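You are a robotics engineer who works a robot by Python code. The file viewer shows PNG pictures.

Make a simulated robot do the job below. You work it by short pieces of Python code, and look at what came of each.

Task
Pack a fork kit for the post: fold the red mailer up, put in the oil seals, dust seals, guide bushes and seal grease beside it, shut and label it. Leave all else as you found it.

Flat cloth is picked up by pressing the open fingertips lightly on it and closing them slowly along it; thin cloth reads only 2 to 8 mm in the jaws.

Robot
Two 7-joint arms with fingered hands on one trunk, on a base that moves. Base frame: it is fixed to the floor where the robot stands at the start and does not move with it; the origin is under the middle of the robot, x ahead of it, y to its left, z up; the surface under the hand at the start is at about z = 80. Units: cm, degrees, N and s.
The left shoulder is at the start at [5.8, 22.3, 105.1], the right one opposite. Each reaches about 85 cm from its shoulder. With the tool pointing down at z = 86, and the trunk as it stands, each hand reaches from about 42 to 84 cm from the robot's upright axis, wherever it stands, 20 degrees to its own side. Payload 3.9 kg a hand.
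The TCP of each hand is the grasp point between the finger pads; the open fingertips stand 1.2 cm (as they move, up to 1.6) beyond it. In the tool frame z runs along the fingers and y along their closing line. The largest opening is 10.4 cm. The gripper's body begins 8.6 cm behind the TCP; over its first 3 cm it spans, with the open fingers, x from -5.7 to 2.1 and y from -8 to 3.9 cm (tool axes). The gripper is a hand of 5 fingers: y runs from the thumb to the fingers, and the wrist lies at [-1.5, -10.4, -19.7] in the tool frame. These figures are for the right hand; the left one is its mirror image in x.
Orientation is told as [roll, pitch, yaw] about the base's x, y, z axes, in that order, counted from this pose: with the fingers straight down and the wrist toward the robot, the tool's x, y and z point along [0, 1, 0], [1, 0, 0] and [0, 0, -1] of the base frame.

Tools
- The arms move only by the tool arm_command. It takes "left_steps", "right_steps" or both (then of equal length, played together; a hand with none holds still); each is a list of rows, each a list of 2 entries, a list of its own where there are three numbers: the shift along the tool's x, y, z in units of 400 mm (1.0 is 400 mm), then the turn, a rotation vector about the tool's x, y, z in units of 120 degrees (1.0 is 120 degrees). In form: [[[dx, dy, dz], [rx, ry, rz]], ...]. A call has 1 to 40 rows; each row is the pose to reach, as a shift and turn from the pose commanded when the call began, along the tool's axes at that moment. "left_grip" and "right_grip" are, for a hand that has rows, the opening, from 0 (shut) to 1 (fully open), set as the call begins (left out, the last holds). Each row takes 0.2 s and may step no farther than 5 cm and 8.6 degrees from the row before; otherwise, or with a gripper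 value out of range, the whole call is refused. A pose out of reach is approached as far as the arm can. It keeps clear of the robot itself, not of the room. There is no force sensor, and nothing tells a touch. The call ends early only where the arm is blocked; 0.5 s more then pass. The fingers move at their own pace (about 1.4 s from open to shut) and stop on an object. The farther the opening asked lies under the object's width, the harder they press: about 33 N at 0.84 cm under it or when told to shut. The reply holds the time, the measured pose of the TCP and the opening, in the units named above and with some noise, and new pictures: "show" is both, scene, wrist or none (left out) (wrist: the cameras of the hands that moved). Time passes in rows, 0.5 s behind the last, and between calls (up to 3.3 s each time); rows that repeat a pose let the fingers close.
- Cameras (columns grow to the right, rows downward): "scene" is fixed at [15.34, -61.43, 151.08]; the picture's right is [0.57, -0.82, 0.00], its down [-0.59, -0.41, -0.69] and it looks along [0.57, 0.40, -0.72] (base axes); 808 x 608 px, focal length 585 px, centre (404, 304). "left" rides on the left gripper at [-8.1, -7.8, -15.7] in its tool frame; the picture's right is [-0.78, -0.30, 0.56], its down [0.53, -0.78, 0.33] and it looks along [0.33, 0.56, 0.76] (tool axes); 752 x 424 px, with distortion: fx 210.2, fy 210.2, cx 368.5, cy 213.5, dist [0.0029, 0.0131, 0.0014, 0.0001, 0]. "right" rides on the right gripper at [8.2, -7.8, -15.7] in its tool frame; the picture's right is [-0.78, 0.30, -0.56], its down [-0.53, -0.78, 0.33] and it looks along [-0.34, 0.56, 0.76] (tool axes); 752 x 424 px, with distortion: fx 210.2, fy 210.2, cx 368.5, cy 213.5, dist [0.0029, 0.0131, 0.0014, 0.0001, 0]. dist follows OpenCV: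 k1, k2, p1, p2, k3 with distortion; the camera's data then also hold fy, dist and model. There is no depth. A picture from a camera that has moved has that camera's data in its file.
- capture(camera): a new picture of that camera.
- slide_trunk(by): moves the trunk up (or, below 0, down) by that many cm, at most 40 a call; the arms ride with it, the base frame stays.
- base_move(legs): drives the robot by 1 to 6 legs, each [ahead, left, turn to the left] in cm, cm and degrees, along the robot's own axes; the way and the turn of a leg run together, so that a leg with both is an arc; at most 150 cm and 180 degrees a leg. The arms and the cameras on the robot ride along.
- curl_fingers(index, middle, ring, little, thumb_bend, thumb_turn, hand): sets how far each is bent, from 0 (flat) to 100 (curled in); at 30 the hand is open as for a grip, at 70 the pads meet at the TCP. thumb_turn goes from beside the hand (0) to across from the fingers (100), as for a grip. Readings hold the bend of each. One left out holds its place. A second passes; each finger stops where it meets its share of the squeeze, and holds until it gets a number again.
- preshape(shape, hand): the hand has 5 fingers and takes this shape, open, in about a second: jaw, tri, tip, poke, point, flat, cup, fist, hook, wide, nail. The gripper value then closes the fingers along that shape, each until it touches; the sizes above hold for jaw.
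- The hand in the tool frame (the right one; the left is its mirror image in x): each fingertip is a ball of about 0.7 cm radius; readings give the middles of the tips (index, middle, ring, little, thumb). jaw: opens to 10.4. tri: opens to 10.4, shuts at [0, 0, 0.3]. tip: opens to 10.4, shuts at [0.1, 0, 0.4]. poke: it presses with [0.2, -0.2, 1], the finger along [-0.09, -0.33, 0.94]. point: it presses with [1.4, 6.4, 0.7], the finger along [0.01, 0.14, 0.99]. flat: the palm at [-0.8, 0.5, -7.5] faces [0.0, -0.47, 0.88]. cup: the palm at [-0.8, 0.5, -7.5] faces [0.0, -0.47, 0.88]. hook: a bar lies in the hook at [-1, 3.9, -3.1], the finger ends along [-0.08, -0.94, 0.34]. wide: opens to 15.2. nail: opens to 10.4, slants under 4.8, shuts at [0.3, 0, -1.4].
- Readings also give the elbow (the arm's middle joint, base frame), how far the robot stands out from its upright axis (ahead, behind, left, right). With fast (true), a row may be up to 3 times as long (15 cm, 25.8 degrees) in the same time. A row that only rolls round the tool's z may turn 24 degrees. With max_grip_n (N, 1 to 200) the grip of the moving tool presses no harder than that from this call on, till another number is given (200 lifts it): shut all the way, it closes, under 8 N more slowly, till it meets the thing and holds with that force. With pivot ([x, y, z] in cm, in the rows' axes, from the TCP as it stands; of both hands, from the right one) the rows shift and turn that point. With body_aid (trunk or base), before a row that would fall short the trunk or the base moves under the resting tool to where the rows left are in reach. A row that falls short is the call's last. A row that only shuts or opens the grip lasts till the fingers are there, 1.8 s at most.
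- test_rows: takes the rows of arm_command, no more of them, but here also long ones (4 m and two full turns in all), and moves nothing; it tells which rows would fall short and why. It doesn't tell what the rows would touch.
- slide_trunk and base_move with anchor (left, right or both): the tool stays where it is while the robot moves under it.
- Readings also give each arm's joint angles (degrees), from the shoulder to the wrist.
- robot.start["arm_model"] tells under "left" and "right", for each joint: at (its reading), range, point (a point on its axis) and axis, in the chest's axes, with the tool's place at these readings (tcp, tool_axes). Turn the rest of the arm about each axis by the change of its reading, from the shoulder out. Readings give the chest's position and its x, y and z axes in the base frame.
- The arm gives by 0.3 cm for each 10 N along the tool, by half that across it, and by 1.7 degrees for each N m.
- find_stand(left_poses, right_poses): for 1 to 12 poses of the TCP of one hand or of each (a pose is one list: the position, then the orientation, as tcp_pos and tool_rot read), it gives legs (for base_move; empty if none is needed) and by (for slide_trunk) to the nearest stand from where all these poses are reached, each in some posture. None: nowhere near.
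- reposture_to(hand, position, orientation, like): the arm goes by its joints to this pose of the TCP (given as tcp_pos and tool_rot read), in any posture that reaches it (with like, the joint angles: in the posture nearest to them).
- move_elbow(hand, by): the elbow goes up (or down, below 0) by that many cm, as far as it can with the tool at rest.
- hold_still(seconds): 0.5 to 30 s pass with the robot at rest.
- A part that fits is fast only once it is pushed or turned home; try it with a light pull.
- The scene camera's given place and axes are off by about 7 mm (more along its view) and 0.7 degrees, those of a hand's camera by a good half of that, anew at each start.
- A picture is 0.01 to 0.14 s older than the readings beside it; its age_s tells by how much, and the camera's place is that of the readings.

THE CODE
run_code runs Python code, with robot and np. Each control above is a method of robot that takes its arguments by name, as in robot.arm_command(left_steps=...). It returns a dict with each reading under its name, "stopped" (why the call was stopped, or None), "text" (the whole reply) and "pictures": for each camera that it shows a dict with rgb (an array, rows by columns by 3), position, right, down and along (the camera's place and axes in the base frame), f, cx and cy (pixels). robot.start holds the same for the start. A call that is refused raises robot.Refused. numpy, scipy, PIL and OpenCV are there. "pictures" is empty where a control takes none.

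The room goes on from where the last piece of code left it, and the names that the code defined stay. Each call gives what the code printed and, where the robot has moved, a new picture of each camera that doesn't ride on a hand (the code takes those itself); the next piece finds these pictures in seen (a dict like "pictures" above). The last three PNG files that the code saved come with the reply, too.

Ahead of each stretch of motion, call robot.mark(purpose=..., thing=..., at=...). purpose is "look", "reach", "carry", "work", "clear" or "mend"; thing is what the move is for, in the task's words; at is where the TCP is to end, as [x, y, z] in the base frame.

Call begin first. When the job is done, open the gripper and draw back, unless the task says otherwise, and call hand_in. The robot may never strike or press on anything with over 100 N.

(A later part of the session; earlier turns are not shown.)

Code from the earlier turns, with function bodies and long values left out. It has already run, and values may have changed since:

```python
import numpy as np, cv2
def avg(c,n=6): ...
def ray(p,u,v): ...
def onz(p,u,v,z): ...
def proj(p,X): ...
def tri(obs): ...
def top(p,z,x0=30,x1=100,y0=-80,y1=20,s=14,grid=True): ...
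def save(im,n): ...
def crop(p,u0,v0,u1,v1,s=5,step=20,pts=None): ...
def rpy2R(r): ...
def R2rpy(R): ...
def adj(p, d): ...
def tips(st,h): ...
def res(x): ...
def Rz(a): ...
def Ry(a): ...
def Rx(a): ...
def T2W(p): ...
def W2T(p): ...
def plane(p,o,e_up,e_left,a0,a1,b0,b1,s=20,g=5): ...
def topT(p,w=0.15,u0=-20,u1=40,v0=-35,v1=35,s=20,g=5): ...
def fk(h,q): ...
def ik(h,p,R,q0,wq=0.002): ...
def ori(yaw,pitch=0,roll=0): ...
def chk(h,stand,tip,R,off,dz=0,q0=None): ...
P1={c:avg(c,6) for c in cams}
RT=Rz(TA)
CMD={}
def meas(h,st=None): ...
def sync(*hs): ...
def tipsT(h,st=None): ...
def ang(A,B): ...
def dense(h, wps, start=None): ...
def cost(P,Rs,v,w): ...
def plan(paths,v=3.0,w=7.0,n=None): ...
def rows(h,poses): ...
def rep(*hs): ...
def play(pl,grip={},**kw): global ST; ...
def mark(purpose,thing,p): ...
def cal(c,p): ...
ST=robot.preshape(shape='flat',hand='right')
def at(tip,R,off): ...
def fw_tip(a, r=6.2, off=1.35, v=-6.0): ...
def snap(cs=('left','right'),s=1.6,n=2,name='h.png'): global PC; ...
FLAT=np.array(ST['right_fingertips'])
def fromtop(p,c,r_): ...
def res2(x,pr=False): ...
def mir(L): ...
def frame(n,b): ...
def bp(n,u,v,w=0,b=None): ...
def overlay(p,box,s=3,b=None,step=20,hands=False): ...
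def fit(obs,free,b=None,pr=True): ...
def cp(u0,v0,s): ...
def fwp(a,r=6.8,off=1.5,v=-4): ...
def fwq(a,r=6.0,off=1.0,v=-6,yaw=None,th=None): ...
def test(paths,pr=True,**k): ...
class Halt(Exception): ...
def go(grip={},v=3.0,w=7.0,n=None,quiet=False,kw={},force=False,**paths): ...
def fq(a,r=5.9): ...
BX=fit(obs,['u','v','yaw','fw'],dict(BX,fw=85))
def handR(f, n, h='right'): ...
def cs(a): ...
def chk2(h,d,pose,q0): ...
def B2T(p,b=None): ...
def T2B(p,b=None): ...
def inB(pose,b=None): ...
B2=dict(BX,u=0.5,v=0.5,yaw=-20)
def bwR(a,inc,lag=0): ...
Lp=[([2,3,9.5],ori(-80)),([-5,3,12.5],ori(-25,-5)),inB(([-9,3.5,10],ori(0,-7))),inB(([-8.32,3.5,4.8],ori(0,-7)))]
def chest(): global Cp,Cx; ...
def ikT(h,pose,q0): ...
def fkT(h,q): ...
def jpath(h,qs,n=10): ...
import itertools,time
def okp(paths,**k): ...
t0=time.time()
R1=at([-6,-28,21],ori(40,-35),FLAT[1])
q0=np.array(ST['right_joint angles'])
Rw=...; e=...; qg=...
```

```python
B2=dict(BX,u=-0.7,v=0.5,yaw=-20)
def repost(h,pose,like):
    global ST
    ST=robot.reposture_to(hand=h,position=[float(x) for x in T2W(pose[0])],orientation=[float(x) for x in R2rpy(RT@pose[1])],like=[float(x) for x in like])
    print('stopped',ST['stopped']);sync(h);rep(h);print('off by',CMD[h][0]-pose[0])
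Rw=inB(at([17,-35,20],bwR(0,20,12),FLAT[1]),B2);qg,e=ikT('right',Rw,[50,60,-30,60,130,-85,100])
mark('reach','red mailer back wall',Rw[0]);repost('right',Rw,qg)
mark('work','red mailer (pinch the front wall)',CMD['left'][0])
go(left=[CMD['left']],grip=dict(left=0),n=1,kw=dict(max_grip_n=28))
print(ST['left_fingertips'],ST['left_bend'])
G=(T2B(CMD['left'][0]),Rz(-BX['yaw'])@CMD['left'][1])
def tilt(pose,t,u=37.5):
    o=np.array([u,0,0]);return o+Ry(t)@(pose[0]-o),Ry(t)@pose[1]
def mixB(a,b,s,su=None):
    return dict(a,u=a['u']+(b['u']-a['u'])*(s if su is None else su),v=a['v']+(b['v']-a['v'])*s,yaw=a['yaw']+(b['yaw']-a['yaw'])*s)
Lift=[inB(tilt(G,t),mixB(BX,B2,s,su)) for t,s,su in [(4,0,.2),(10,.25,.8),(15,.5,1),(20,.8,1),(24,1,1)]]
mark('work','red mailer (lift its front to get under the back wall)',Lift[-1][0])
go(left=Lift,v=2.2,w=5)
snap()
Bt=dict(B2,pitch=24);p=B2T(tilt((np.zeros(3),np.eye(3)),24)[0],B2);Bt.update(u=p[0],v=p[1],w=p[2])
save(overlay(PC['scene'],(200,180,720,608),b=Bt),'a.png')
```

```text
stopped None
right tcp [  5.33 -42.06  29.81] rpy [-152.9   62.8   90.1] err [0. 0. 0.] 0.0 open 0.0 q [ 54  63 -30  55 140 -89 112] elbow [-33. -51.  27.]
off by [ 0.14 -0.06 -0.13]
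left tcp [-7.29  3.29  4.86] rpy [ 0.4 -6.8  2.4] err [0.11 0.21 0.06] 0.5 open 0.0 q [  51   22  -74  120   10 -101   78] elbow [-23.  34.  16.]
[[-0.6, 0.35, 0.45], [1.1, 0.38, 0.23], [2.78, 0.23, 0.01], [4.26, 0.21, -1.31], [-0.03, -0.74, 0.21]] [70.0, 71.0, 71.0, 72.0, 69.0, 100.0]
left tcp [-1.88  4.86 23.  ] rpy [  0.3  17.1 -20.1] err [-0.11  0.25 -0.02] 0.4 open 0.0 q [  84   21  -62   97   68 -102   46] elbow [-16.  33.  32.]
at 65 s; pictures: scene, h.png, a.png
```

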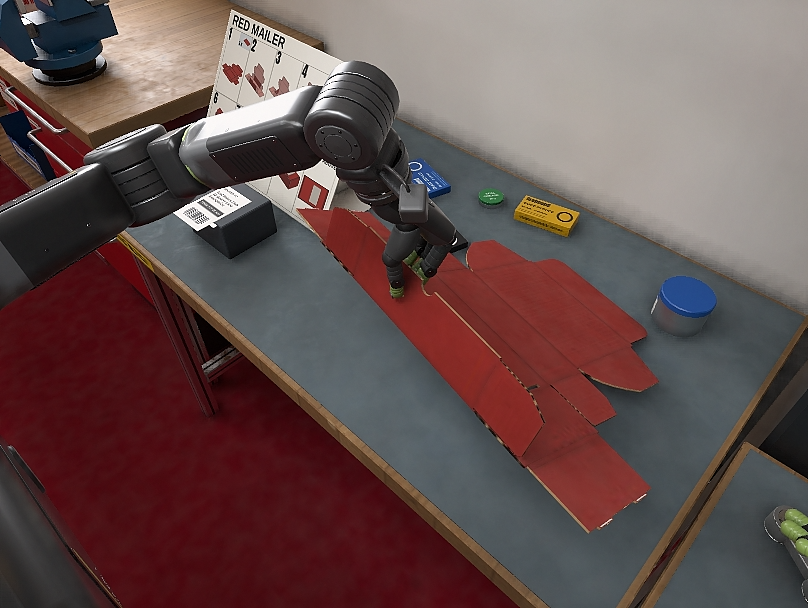

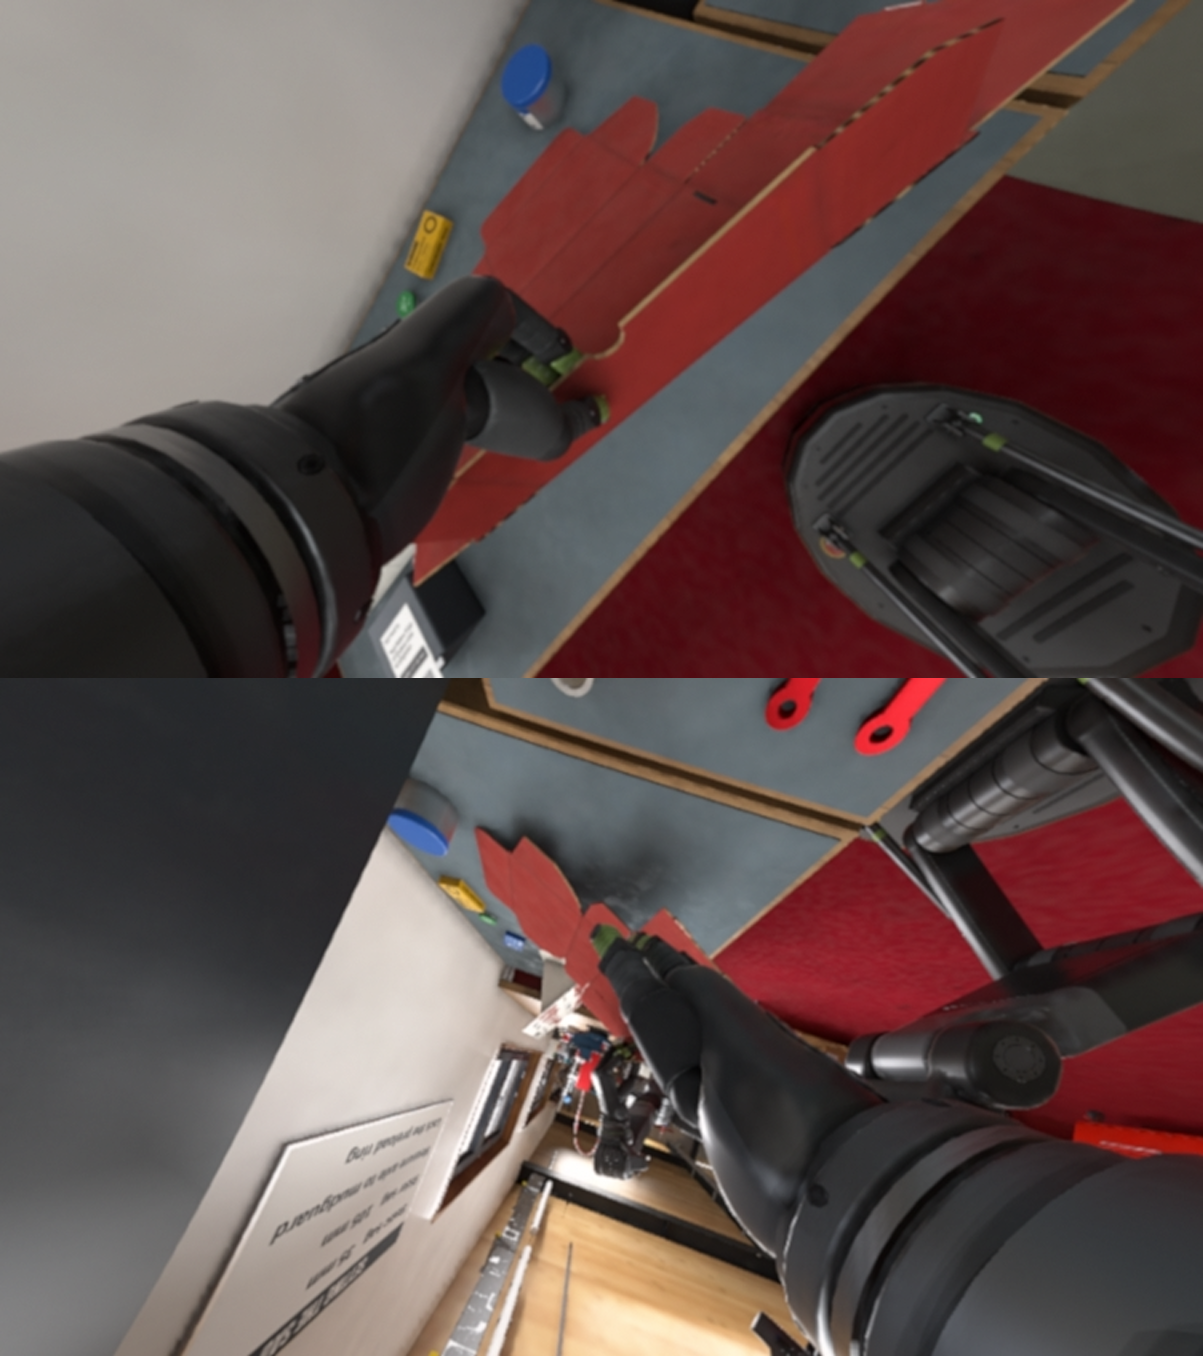

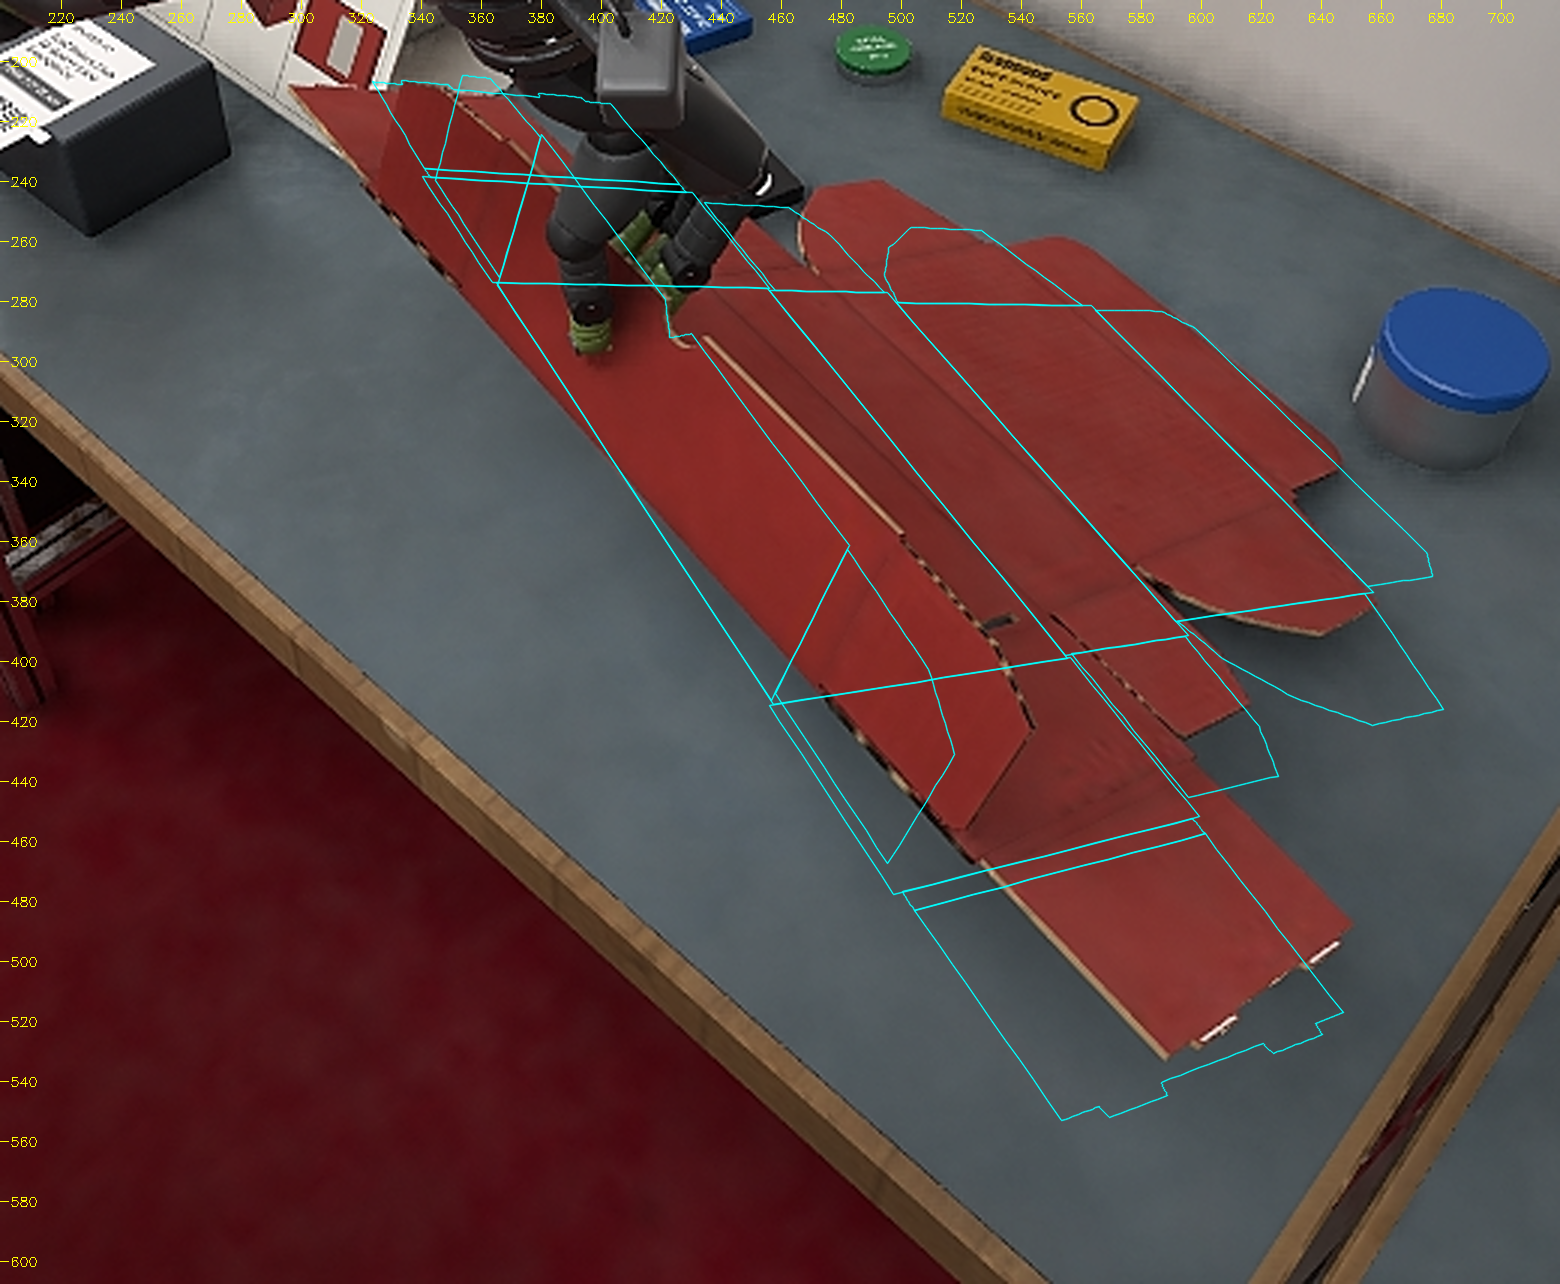

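```python
a=cp(200,180,3);l_=cp(0,0,1.6);r_=lambda c,r:cp(0,0,1.6)(c,r-678)
obs=[('scene','iL',-7.15,28,a(289,87)),('scene','iR',-7.15,-28,a(1168,1056)),('scene','iR',7.1,-28,a(1352,923)),('scene','wiR',27.25,-17.75,a(1372,608)),('scene','wiL',27.25,17.75,a(882,180)),('scene','base',4.1,-11.45,a(1000,622)),
('scene','fw',-15.42,-1,a(706,337)),('scene','fw',-15.42,-11.78,a(905,533)),('scene','feR',-13.65,-19,a(1035,727)),('scene','beR',13.65,-19,a(1249,702)),('scene','tuck',36,-10.55,a(1340,466)),
('left','base',4.1,-11.45,l_(705,198)),('left','fw',-15.42,-11.78,l_(812,148)),('left','feR',-13.65,-19,l_(1002,18)),('left','wiR',27.25,-17.75,l_(634,97)),('right','wiR',27.25,-17.75,r_(525,838)),('right','iR',7.1,-28,r_(664,909))]
Bt=fit(obs,['u','v','w','yaw','pitch','roll','fw','bw','lid'],dict(Bt,yaw=-10))
for n,u,v in [('tuck',37.5,-9),('tuck',37.5,9),('wiR',27.25,-17.75),('wiR',21.7,-17.75),('lid',15.45,-11),('beR',13.65,-19),('iR',7.1,-28),('base',-7.65,0)]: print(n,bp(n,u,v,0,Bt))
save(overlay(PC['scene'],(200,180,720,608),b=Bt,s=2),'a.png')
```

```text
{'u': 2.7, 'v': 0.7, 'w': 14.7, 'yaw': -9.2, 'pitch': 26.5, 'roll': 3.6, 'fw': 82.6, 'bw': 1.6, 'lid': 4.1} res [-0.8 -0.  -2.2  1.1  0.3 -0.5  0.7 -0.8 -1.1  0.1 -2.  -0.1 -0.9 -0.7 -1.2  0.4 -1.   0.2 -0.2  0.4  0.4  1.4 -1.2 -0.6  0.3 -1.4 -1.4 -1.1  0.1
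 -0.8 -0.6 -4.7  0.3 -4.5]
tuck [ 35.12 -13.75  -0.14]
tuck [38.48  3.9   0.87]
wiR [ 24.04 -20.75   3.01]
wiR [ 18.93 -19.89   4.98]
lid [ 14.42 -12.3    7.58]
beR [ 11.32 -19.88   7.89]
iR [  3.78 -27.75  10.15]
base [-4.03  1.81 18.31]
at 65 s; pictures: a.png
```

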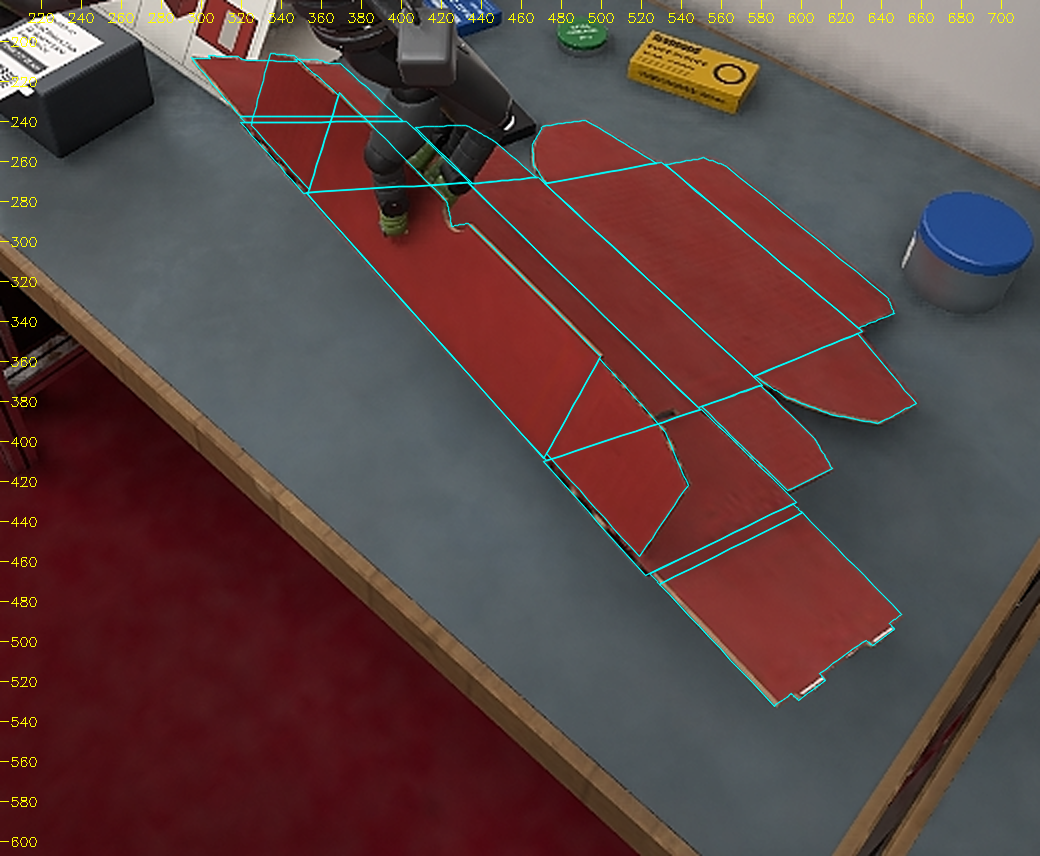

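```python
B2=dict(BX,u=0.0,v=4.0,yaw=-14)
def Lt(t,dz=0):
    p,R=inB(tilt(G,t),B2);return p+[0,0,dz],Rz(-6)@R
print(Lt(24)[0],CMD['left'][0])
Ri=Rz(-7)@bwR(0,11,10)
dirn=Rz(-7)@np.array([0,1,0.])
tip0=np.array([16.2,-8,1.5])
Rin=[inB(at(tip0-dirn*25+[1.5,0,9],Rz(-4)@bwR(0,16,10),FLAT[1]),B2),inB(at(tip0-dirn*17+[0.7,0,1.8],Ri,FLAT[1]),B2),inB(at(tip0-dirn*9+[0,0,.2],Ri,FLAT[1]),B2),inB(at(tip0,Ri,FLAT[1]),B2)]
for p,R in Rin: print(p+R@FLAT[1],p+R@FLAT[4],p+R@np.array([8.2,-7.8,-15.7]),p+R@np.array([-1.5,-10.4,-19.7]))
mark('reach','red mailer back wall',Rin[-1][0])
go(left=[Lt(24)],right=Rin[:2],v=2.8)
go(right=Rin[2:],v=2.5)
snap()
```

```text
[-1.49  7.98 23.02] [-1.76  4.61 23.02]
[  6.28 -31.38  10.5 ] [  9.89 -37.87  12.55] [  8.96 -54.83  18.21] [ -1.61 -55.89  20.24]
[  8.37 -23.72   3.3 ] [ 11.58 -30.54   4.92] [  9.6  -47.82   9.14] [ -1.07 -48.48  10.76]
[ 10.56 -16.08   1.7 ] [ 13.77 -22.9    3.32] [ 11.79 -40.18   7.54] [  1.12 -40.84   9.16]
[13.78 -7.68  1.5 ] [ 17.   -14.5    3.12] [ 15.01 -31.78   7.34] [  4.35 -32.44   8.96]
left tcp [-1.48  7.99 22.95] rpy [  0.4  16.9 -20.1] err [ 0.01  0.01 -0.07] 0.5 open 0.0 q [  83   26  -60   98   69 -102   43] elbow [-17.  36.  32.]
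right tcp [  9.2  -28.87  13.02] rpy [-162.6   55.    81.2] err [-0.11 -0.05  0.23] 0.3 open 0.0 q [ 38  43 -28  54 140 -74  92] elbow [-31. -43.  17.]
right tcp [ 14.51 -12.5   11.18] rpy [-162.6   55.    81.2] err [-0.21  0.27  0.19] 0.3 open 0.0 q [ 44  26 -35  53 132 -59  93] elbow [-26. -35.  15.]
at 70 s; pictures: scene, h.png
```

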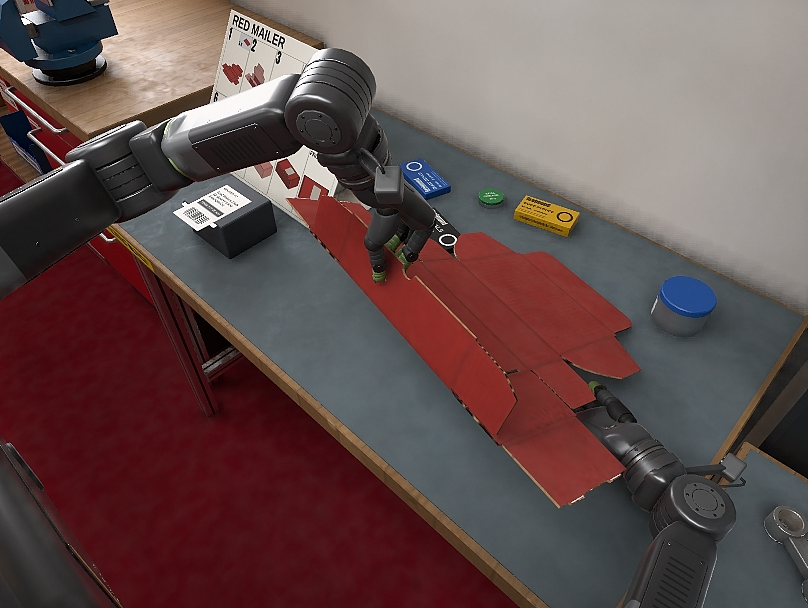

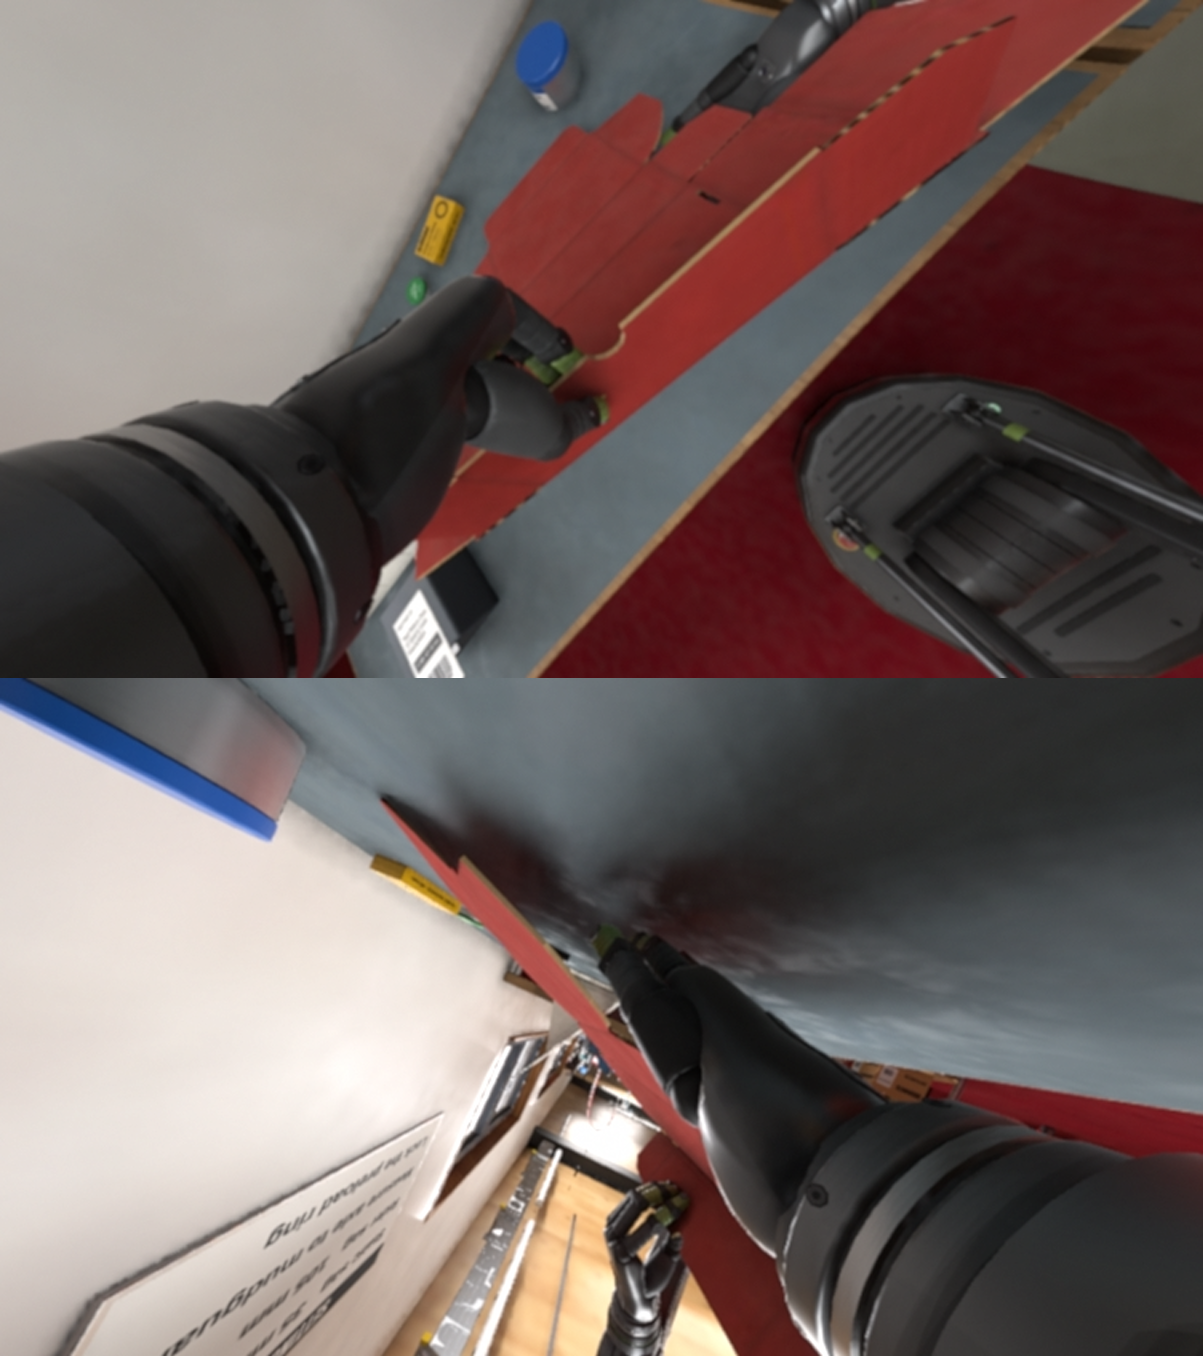

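```python
def Lt(t,dz=0,dy=-11):
    p,R=inB(tilt(G,t),B2);return p+[0,0,dz],Rz(dy)@R
mark('carry','red mailer (set it down on the right fingers)',Lt(0)[0])
go(left=[Lt(20),Lt(15),Lt(11)],v=2,w=4)
snap()
save(crop(PC['scene'],240,200,720,608,3),'a.png')
```

```text
left tcp [-5.5   9.38 13.34] rpy [  0.3   4.1 -25.3] err [ 0.02  0.4  -0.11] 0.5 open 0.0 q [ 67  39 -64 121  52 -85  47] elbow [-22.  42.  25.]
at 72 s; pictures: scene, h.png, a.png
```

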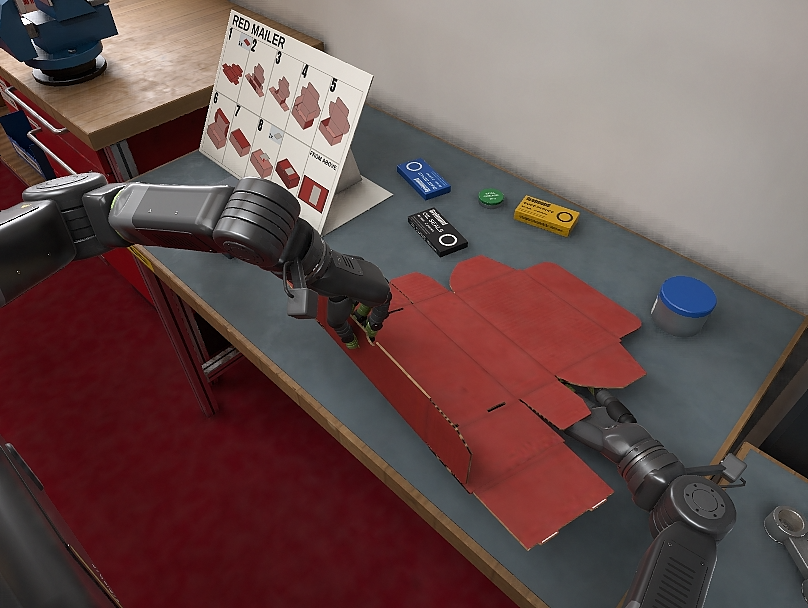

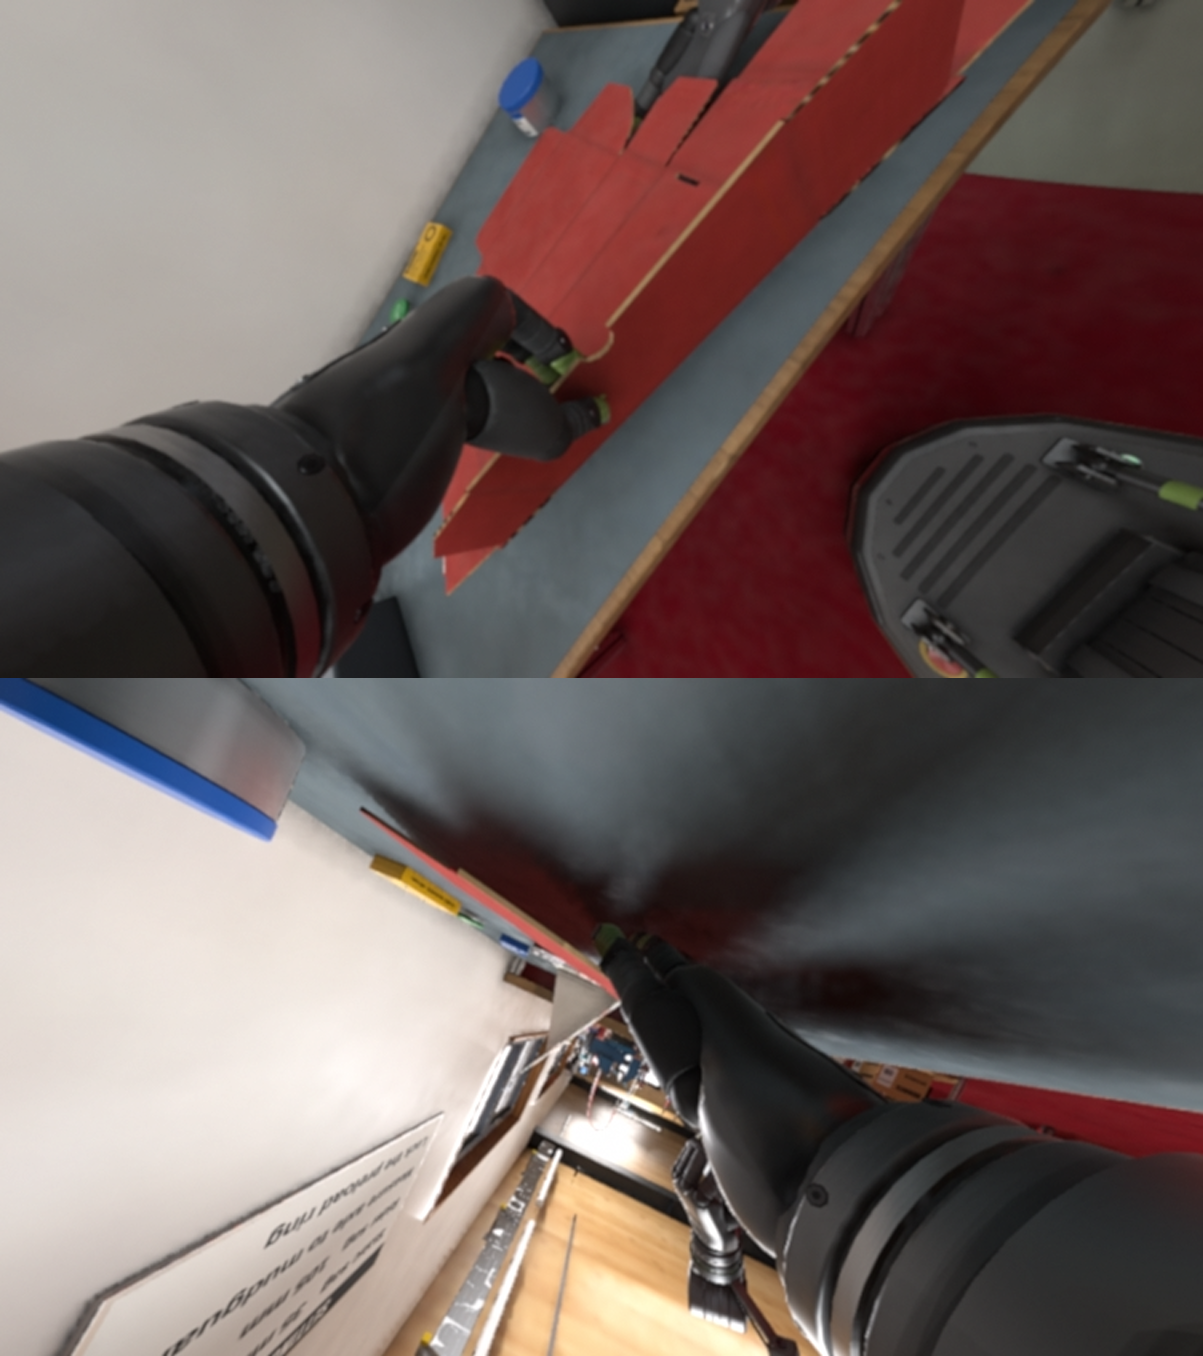

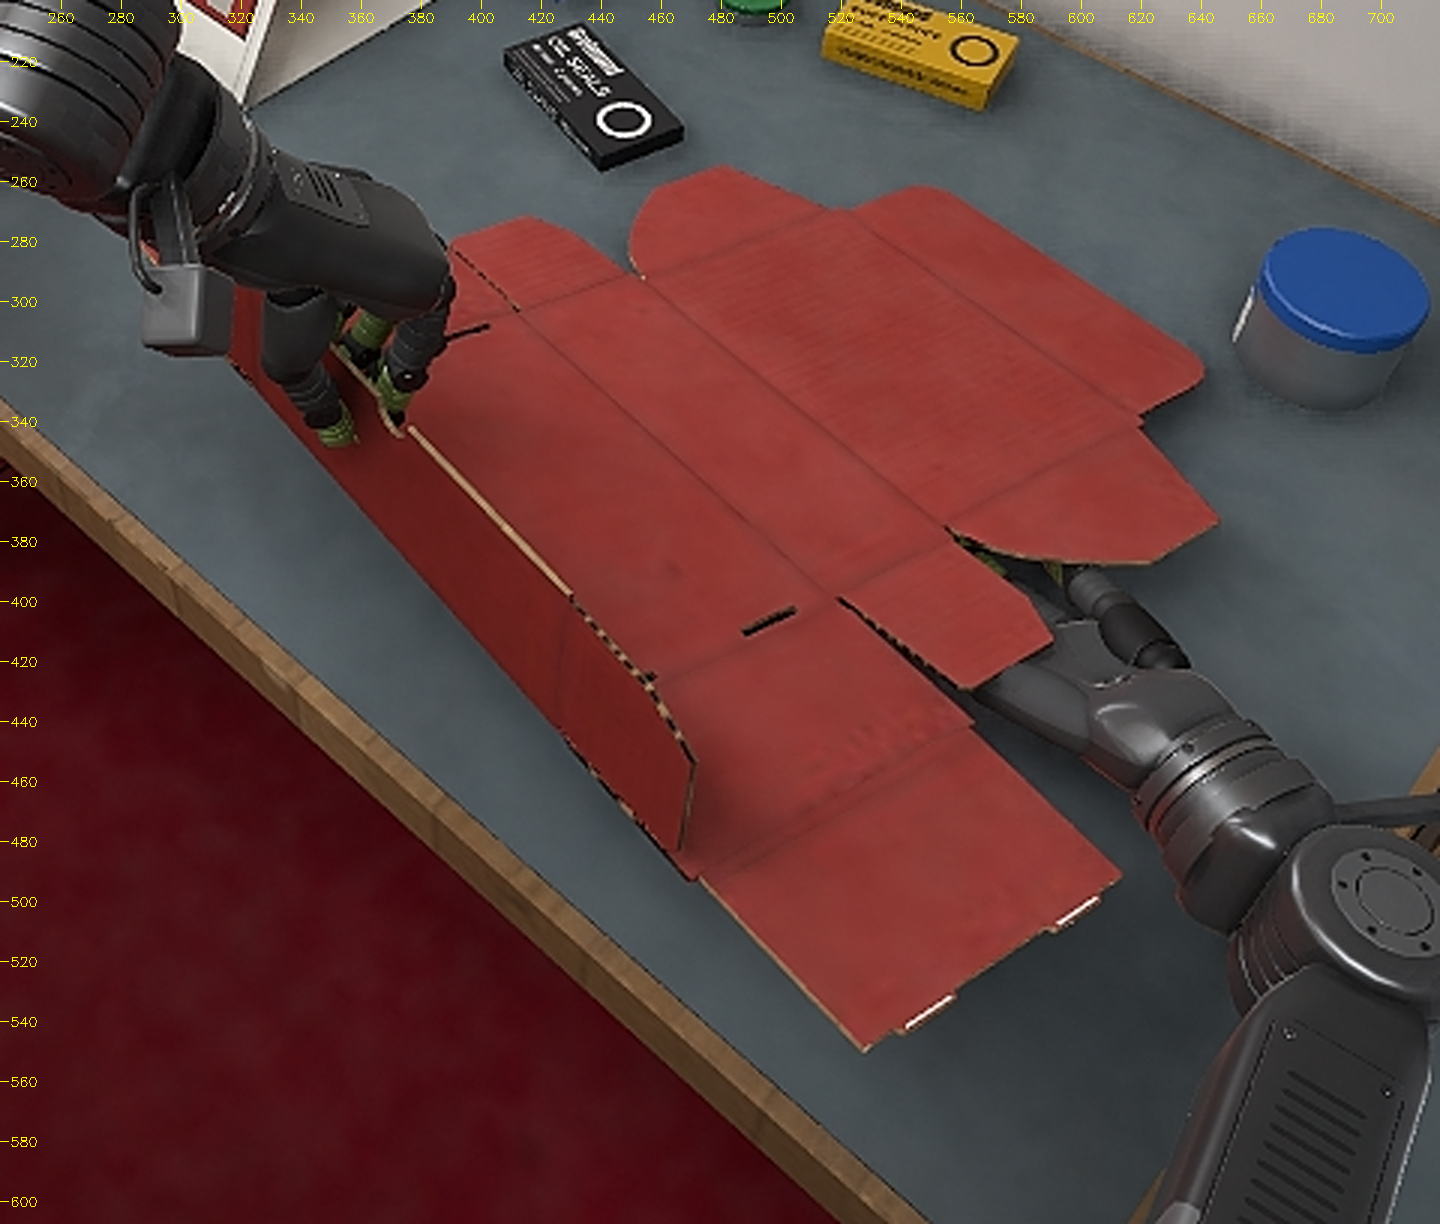

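```python
a=cp(240,200,3)
obs=[('scene','iR',-7.15,-28,a(865,1049)),('scene','iR',7.1,-28,a(1123,875)),('scene','wiR',27.25,-17.75,a(1220,520)),('scene','wiL',27.25,17.75,a(724,165)),('scene','base',4.1,-11.45,a(770,621)),('scene','base',7.85,11.9,a(520,310)),('scene','base',7.85,-11.9,a(838,598)),
('scene','fw',-15.42,-1,a(411,427)),('scene','fw',-15.42,-11.78,a(572,594)),('scene','feR',-13.65,-19,a(696,762)),('scene','beR',13.65,-19,a(1054,641)),('scene','tuck',36,-10.55,a(1203,380)),
('left','base',4.1,-11.45,l_(688,179)),('left','fw',-15.42,-11.78,l_(780,122)),('left','iL',-7.15,28,l_(449,595)),('left','feL',-13.65,19,l_(436,555)),('left','wiR',27.25,-17.75,l_(612,84))]
Bt=fit(obs,['u','v','w','yaw','pitch','roll','fw','bw','lid','beR'],dict(Bt,yaw=-14,pitch=8,w=6))
for n,u,v in [('tuck',37.5,-9),('tuck',37.5,9),('wiR',21.7,-17.75),('iL',-7.15,28),('iR',-7.15,-28),('base',-7.65,0)]: print(n,bp(n,u,v,0,Bt))
print(T2B(tipsT('right'),Bt));print(CMD['left'][0],Lt(0)[0])
```

```text
{'u': 0.5, 'v': 3.9, 'w': 6.9, 'yaw': -12.2, 'pitch': 12.3, 'roll': -5.0, 'fw': 83.7, 'bw': 4.0, 'lid': -1.2, 'beR': 4.4} res [-1.   0.9  0.2 -0.7 -0.1  0.6  0.2  0.1  0.3  0.2  0.4  0.8  0.6  0.2 -0.3  0.   0.2  0.5 -0.   0.   0.5  0.1  0.8  0.3 -1.1  0.8 -0.5 -0.2  0.6
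  0.6 -0.9  0.9 -2.1 -0. ]
tuck [ 34.91 -12.56   1.51]
tuck [38.37  5.04 -0.04]
wiR [ 17.99 -17.89   4.89]
iL [-0.95 32.74  6.28]
iR [-11.7  -22.01  11.09]
base [-6.8   5.47  8.79]
[[ 17.3   -9.73   1.67]
 [ 15.25  -8.31   1.64]
 [ 13.05  -8.81   2.4 ]
 [ 10.85 -10.51   4.64]
 [ 19.58 -14.29   3.24]]
[-5.52  8.98 13.45] [-7.23  9.41  4.8 ]
at 72 s; pictures: none, as the robot has not moved
```

```python
print(ST['right_fingertips'],ST['right_bend'])
Ld=(np.array([-7.9,9.3,4.9]),ori(-22,-12))
go(left=[([-6.8,9.2,9],ori(-24,-4)),Ld],v=1.8,w=4)
mark('clear','red mailer front wall',Ld[0]+[0,0,7])
go(left=[Ld],grip=dict(left=0.85),n=1,kw=dict(max_grip_n=200))
print(ST['left_fingertips'])
go(left=[(Ld[0]+[0,0,7.5],ori(-16,-4))],v=2.5)
snap()
save(crop(PC['scene'],240,200,720,608,3),'a.png')
```

```text
[[1.19, 9.72, -2.48], [-1.06, 10.63, -1.88], [-3.22, 9.79, -2.42], [-5.42, 7.06, -3.1], [3.98, 5.74, -4.68]] [0.0, 0.0, 0.0, 6.0, 32.0, 0.0]
left tcp [-7.82  9.55  4.82] rpy [  0.4 -12.2 -22.1] err [ 0.08  0.25 -0.08] 0.4 open 0.0 q [ 47  46 -71 130  15 -69  59] elbow [-30.  45.  19.]
left tcp [-7.81  9.45  4.82] rpy [  0.2 -12.1 -22.1] err [ 0.09  0.15 -0.08] 0.2 open 8.85 q [ 47  46 -71 130  16 -69  59] elbow [-30.  45.  19.]
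[[-0.59, 5.14, 0.41], [1.23, 5.05, 0.4], [2.77, 5.16, 0.0], [4.24, 5.22, -1.51], [-0.02, -5.21, 0.29]]
left tcp [-8.19  9.38 12.52] rpy [  0.3  -4.  -16.2] err [-0.29  0.08  0.12] 0.3 open 8.85 q [ 60  40 -65 132  35 -90  61] elbow [-25.  43.  22.]
at 77 s; pictures: scene, h.png, a.png
```

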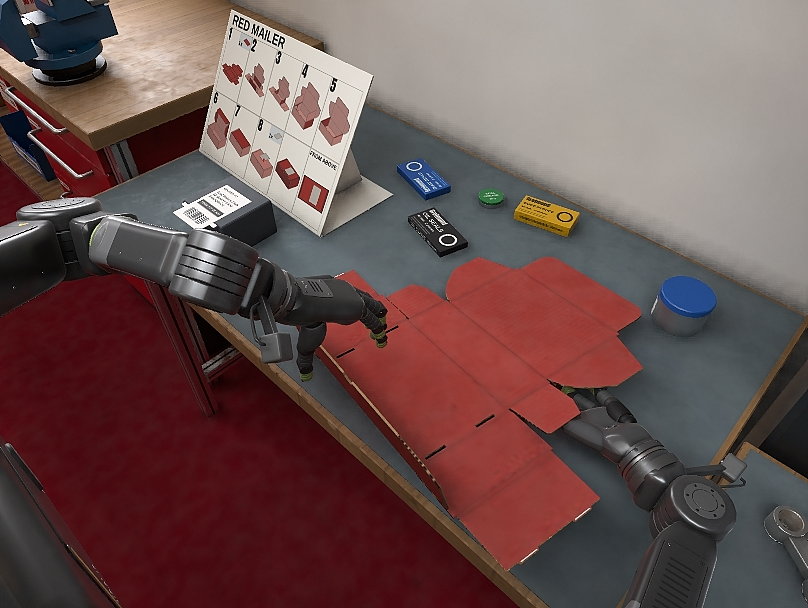

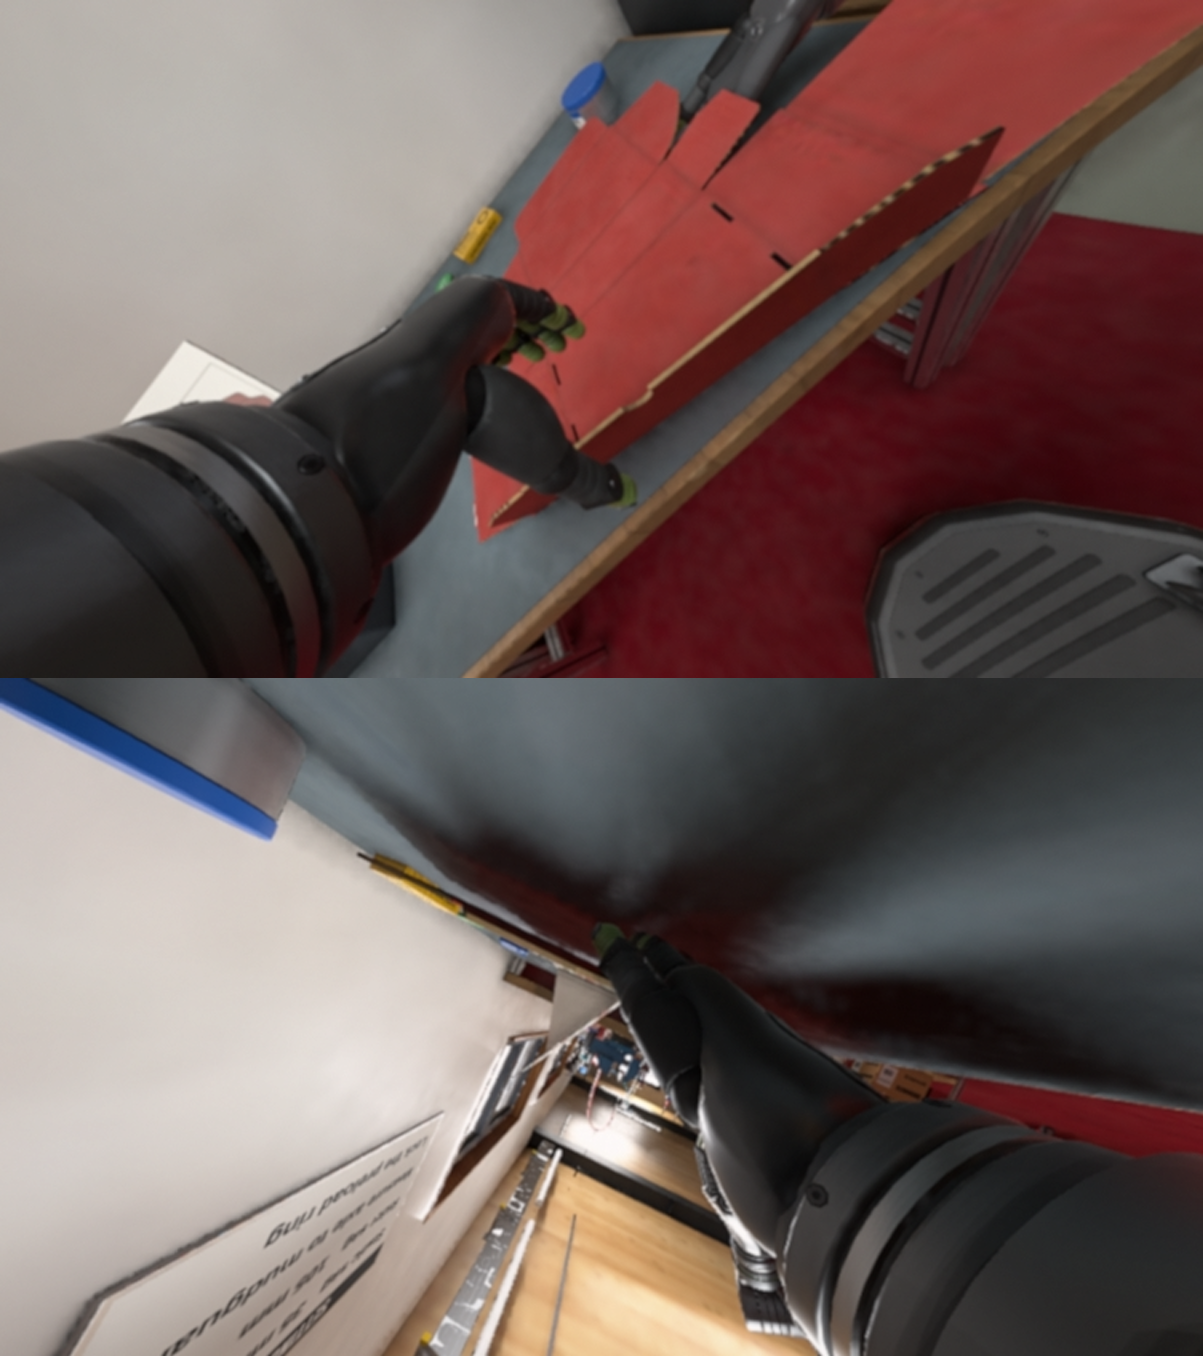

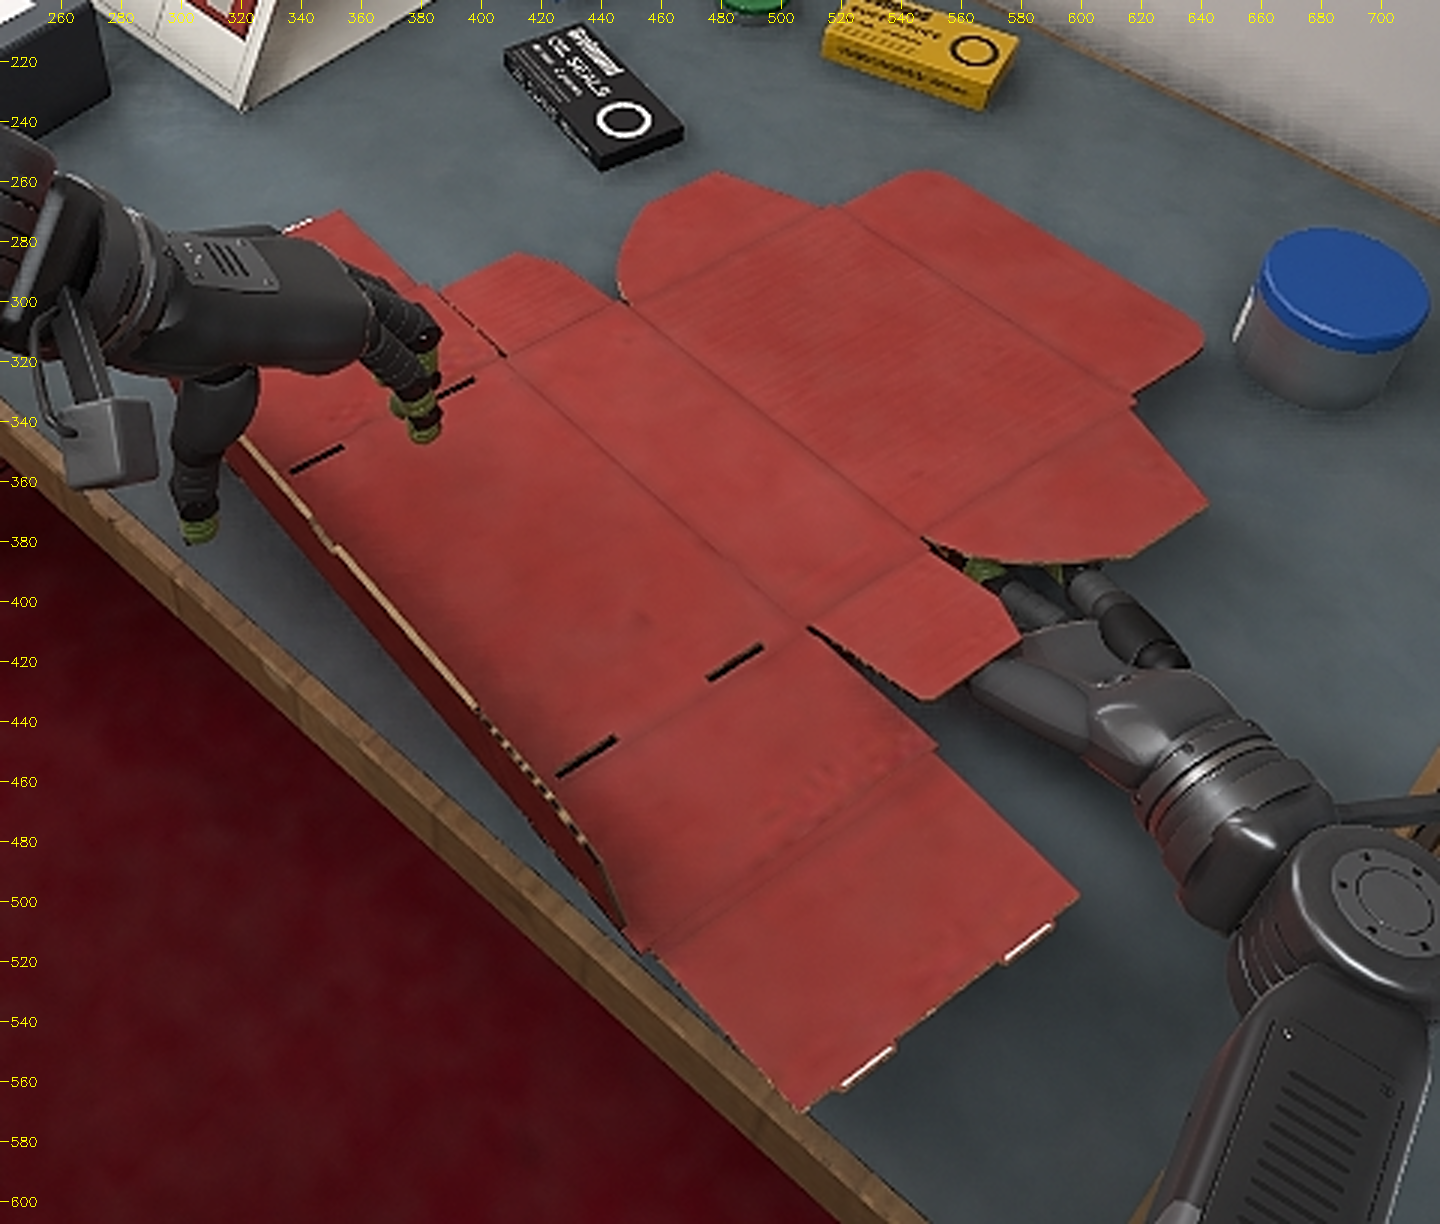

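```python
obs=[('scene','iR',-7.15,-28,a(801,1112)),('scene','iR',7.1,-28,a(1080,894)),('scene','iL',7.1,28,a(341,210)),('scene','wiR',27.25,-17.75,a(1209,502)),('scene','wiL',27.25,17.75,a(720,171)),('scene','base',4.1,-11.45,a(735,663)),('scene','base',-4.1,-11.45,a(586,756)),('scene','base',-4.1,11.45,a(317,460)),('scene','base',7.85,11.9,a(505,356)),('scene','base',7.85,-11.9,a(808,627)),
('scene','fw',-15.42,-1,a(337,547)),('scene','fw',-15.42,-11.78,a(476,708)),('scene','beR',13.65,-19,a(1021,637)),('scene','tuck',36,-10.55,a(1201,353)),
('left','base',4.1,-11.45,l_(722,212)),('left','fw',-15.42,-11.78,l_(821,250)),('left','iL',-7.15,28,l_(482,542)),('left','feL',-13.65,19,l_(492,526)),('left','wiR',27.25,-17.75,l_(660,81))]
Bt=fit(obs,['u','v','w','yaw','pitch','roll','fw','bw','lid','beR'],dict(Bt,pitch=-3,w=3))
for n,u,v in [('tuck',37.5,-9),('tuck',37.5,9),('iL',-7.15,28),('iL',7.15,28),('iR',-7.15,-28),('base',-7.65,0),('base',0,0)]: print(n,bp(n,u,v,0,Bt))
print(T2B(tipsT('right'),Bt))
```

```text
{'u': -0.5, 'v': 4.5, 'w': 2.8, 'yaw': -12.0, 'pitch': -0.7, 'roll': -8.1, 'fw': 80.7, 'bw': 3.7, 'lid': -7.2, 'beR': 9.7} res [-1.2  0.9  0.2 -0.2  0.9  3.9 -0.1  0.6 -1.  -0.5  0.8 -0.6  0.2  0.5  0.4 -0.4  0.6 -0.7  0.3 -0.3  0.1 -1.5  1.  -0.4  0.8 -0.1  1.1  0.2  0.4
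  0.7  0.3  0.7  4.4  2.1 -3.1  2.2 -1.1  0.2]
tuck [ 34.28 -12.15   3.9 ]
tuck [38.01  5.28  1.35]
iL [-1.65 33.05 -1.06]
iL [12.33 30.08 -0.88]
iR [-13.27 -21.16   6.85]
base [-7.95  6.05  2.89]
base [-0.47  4.46  2.98]
[[ 18.42 -10.17   1.72]
 [ 16.37  -8.74   1.68]
 [ 14.17  -9.24   2.44]
 [ 11.75 -10.97   4.03]
 [ 20.81 -14.77   3.3 ]]
at 77 s; pictures: none, as the robot has not moved
```

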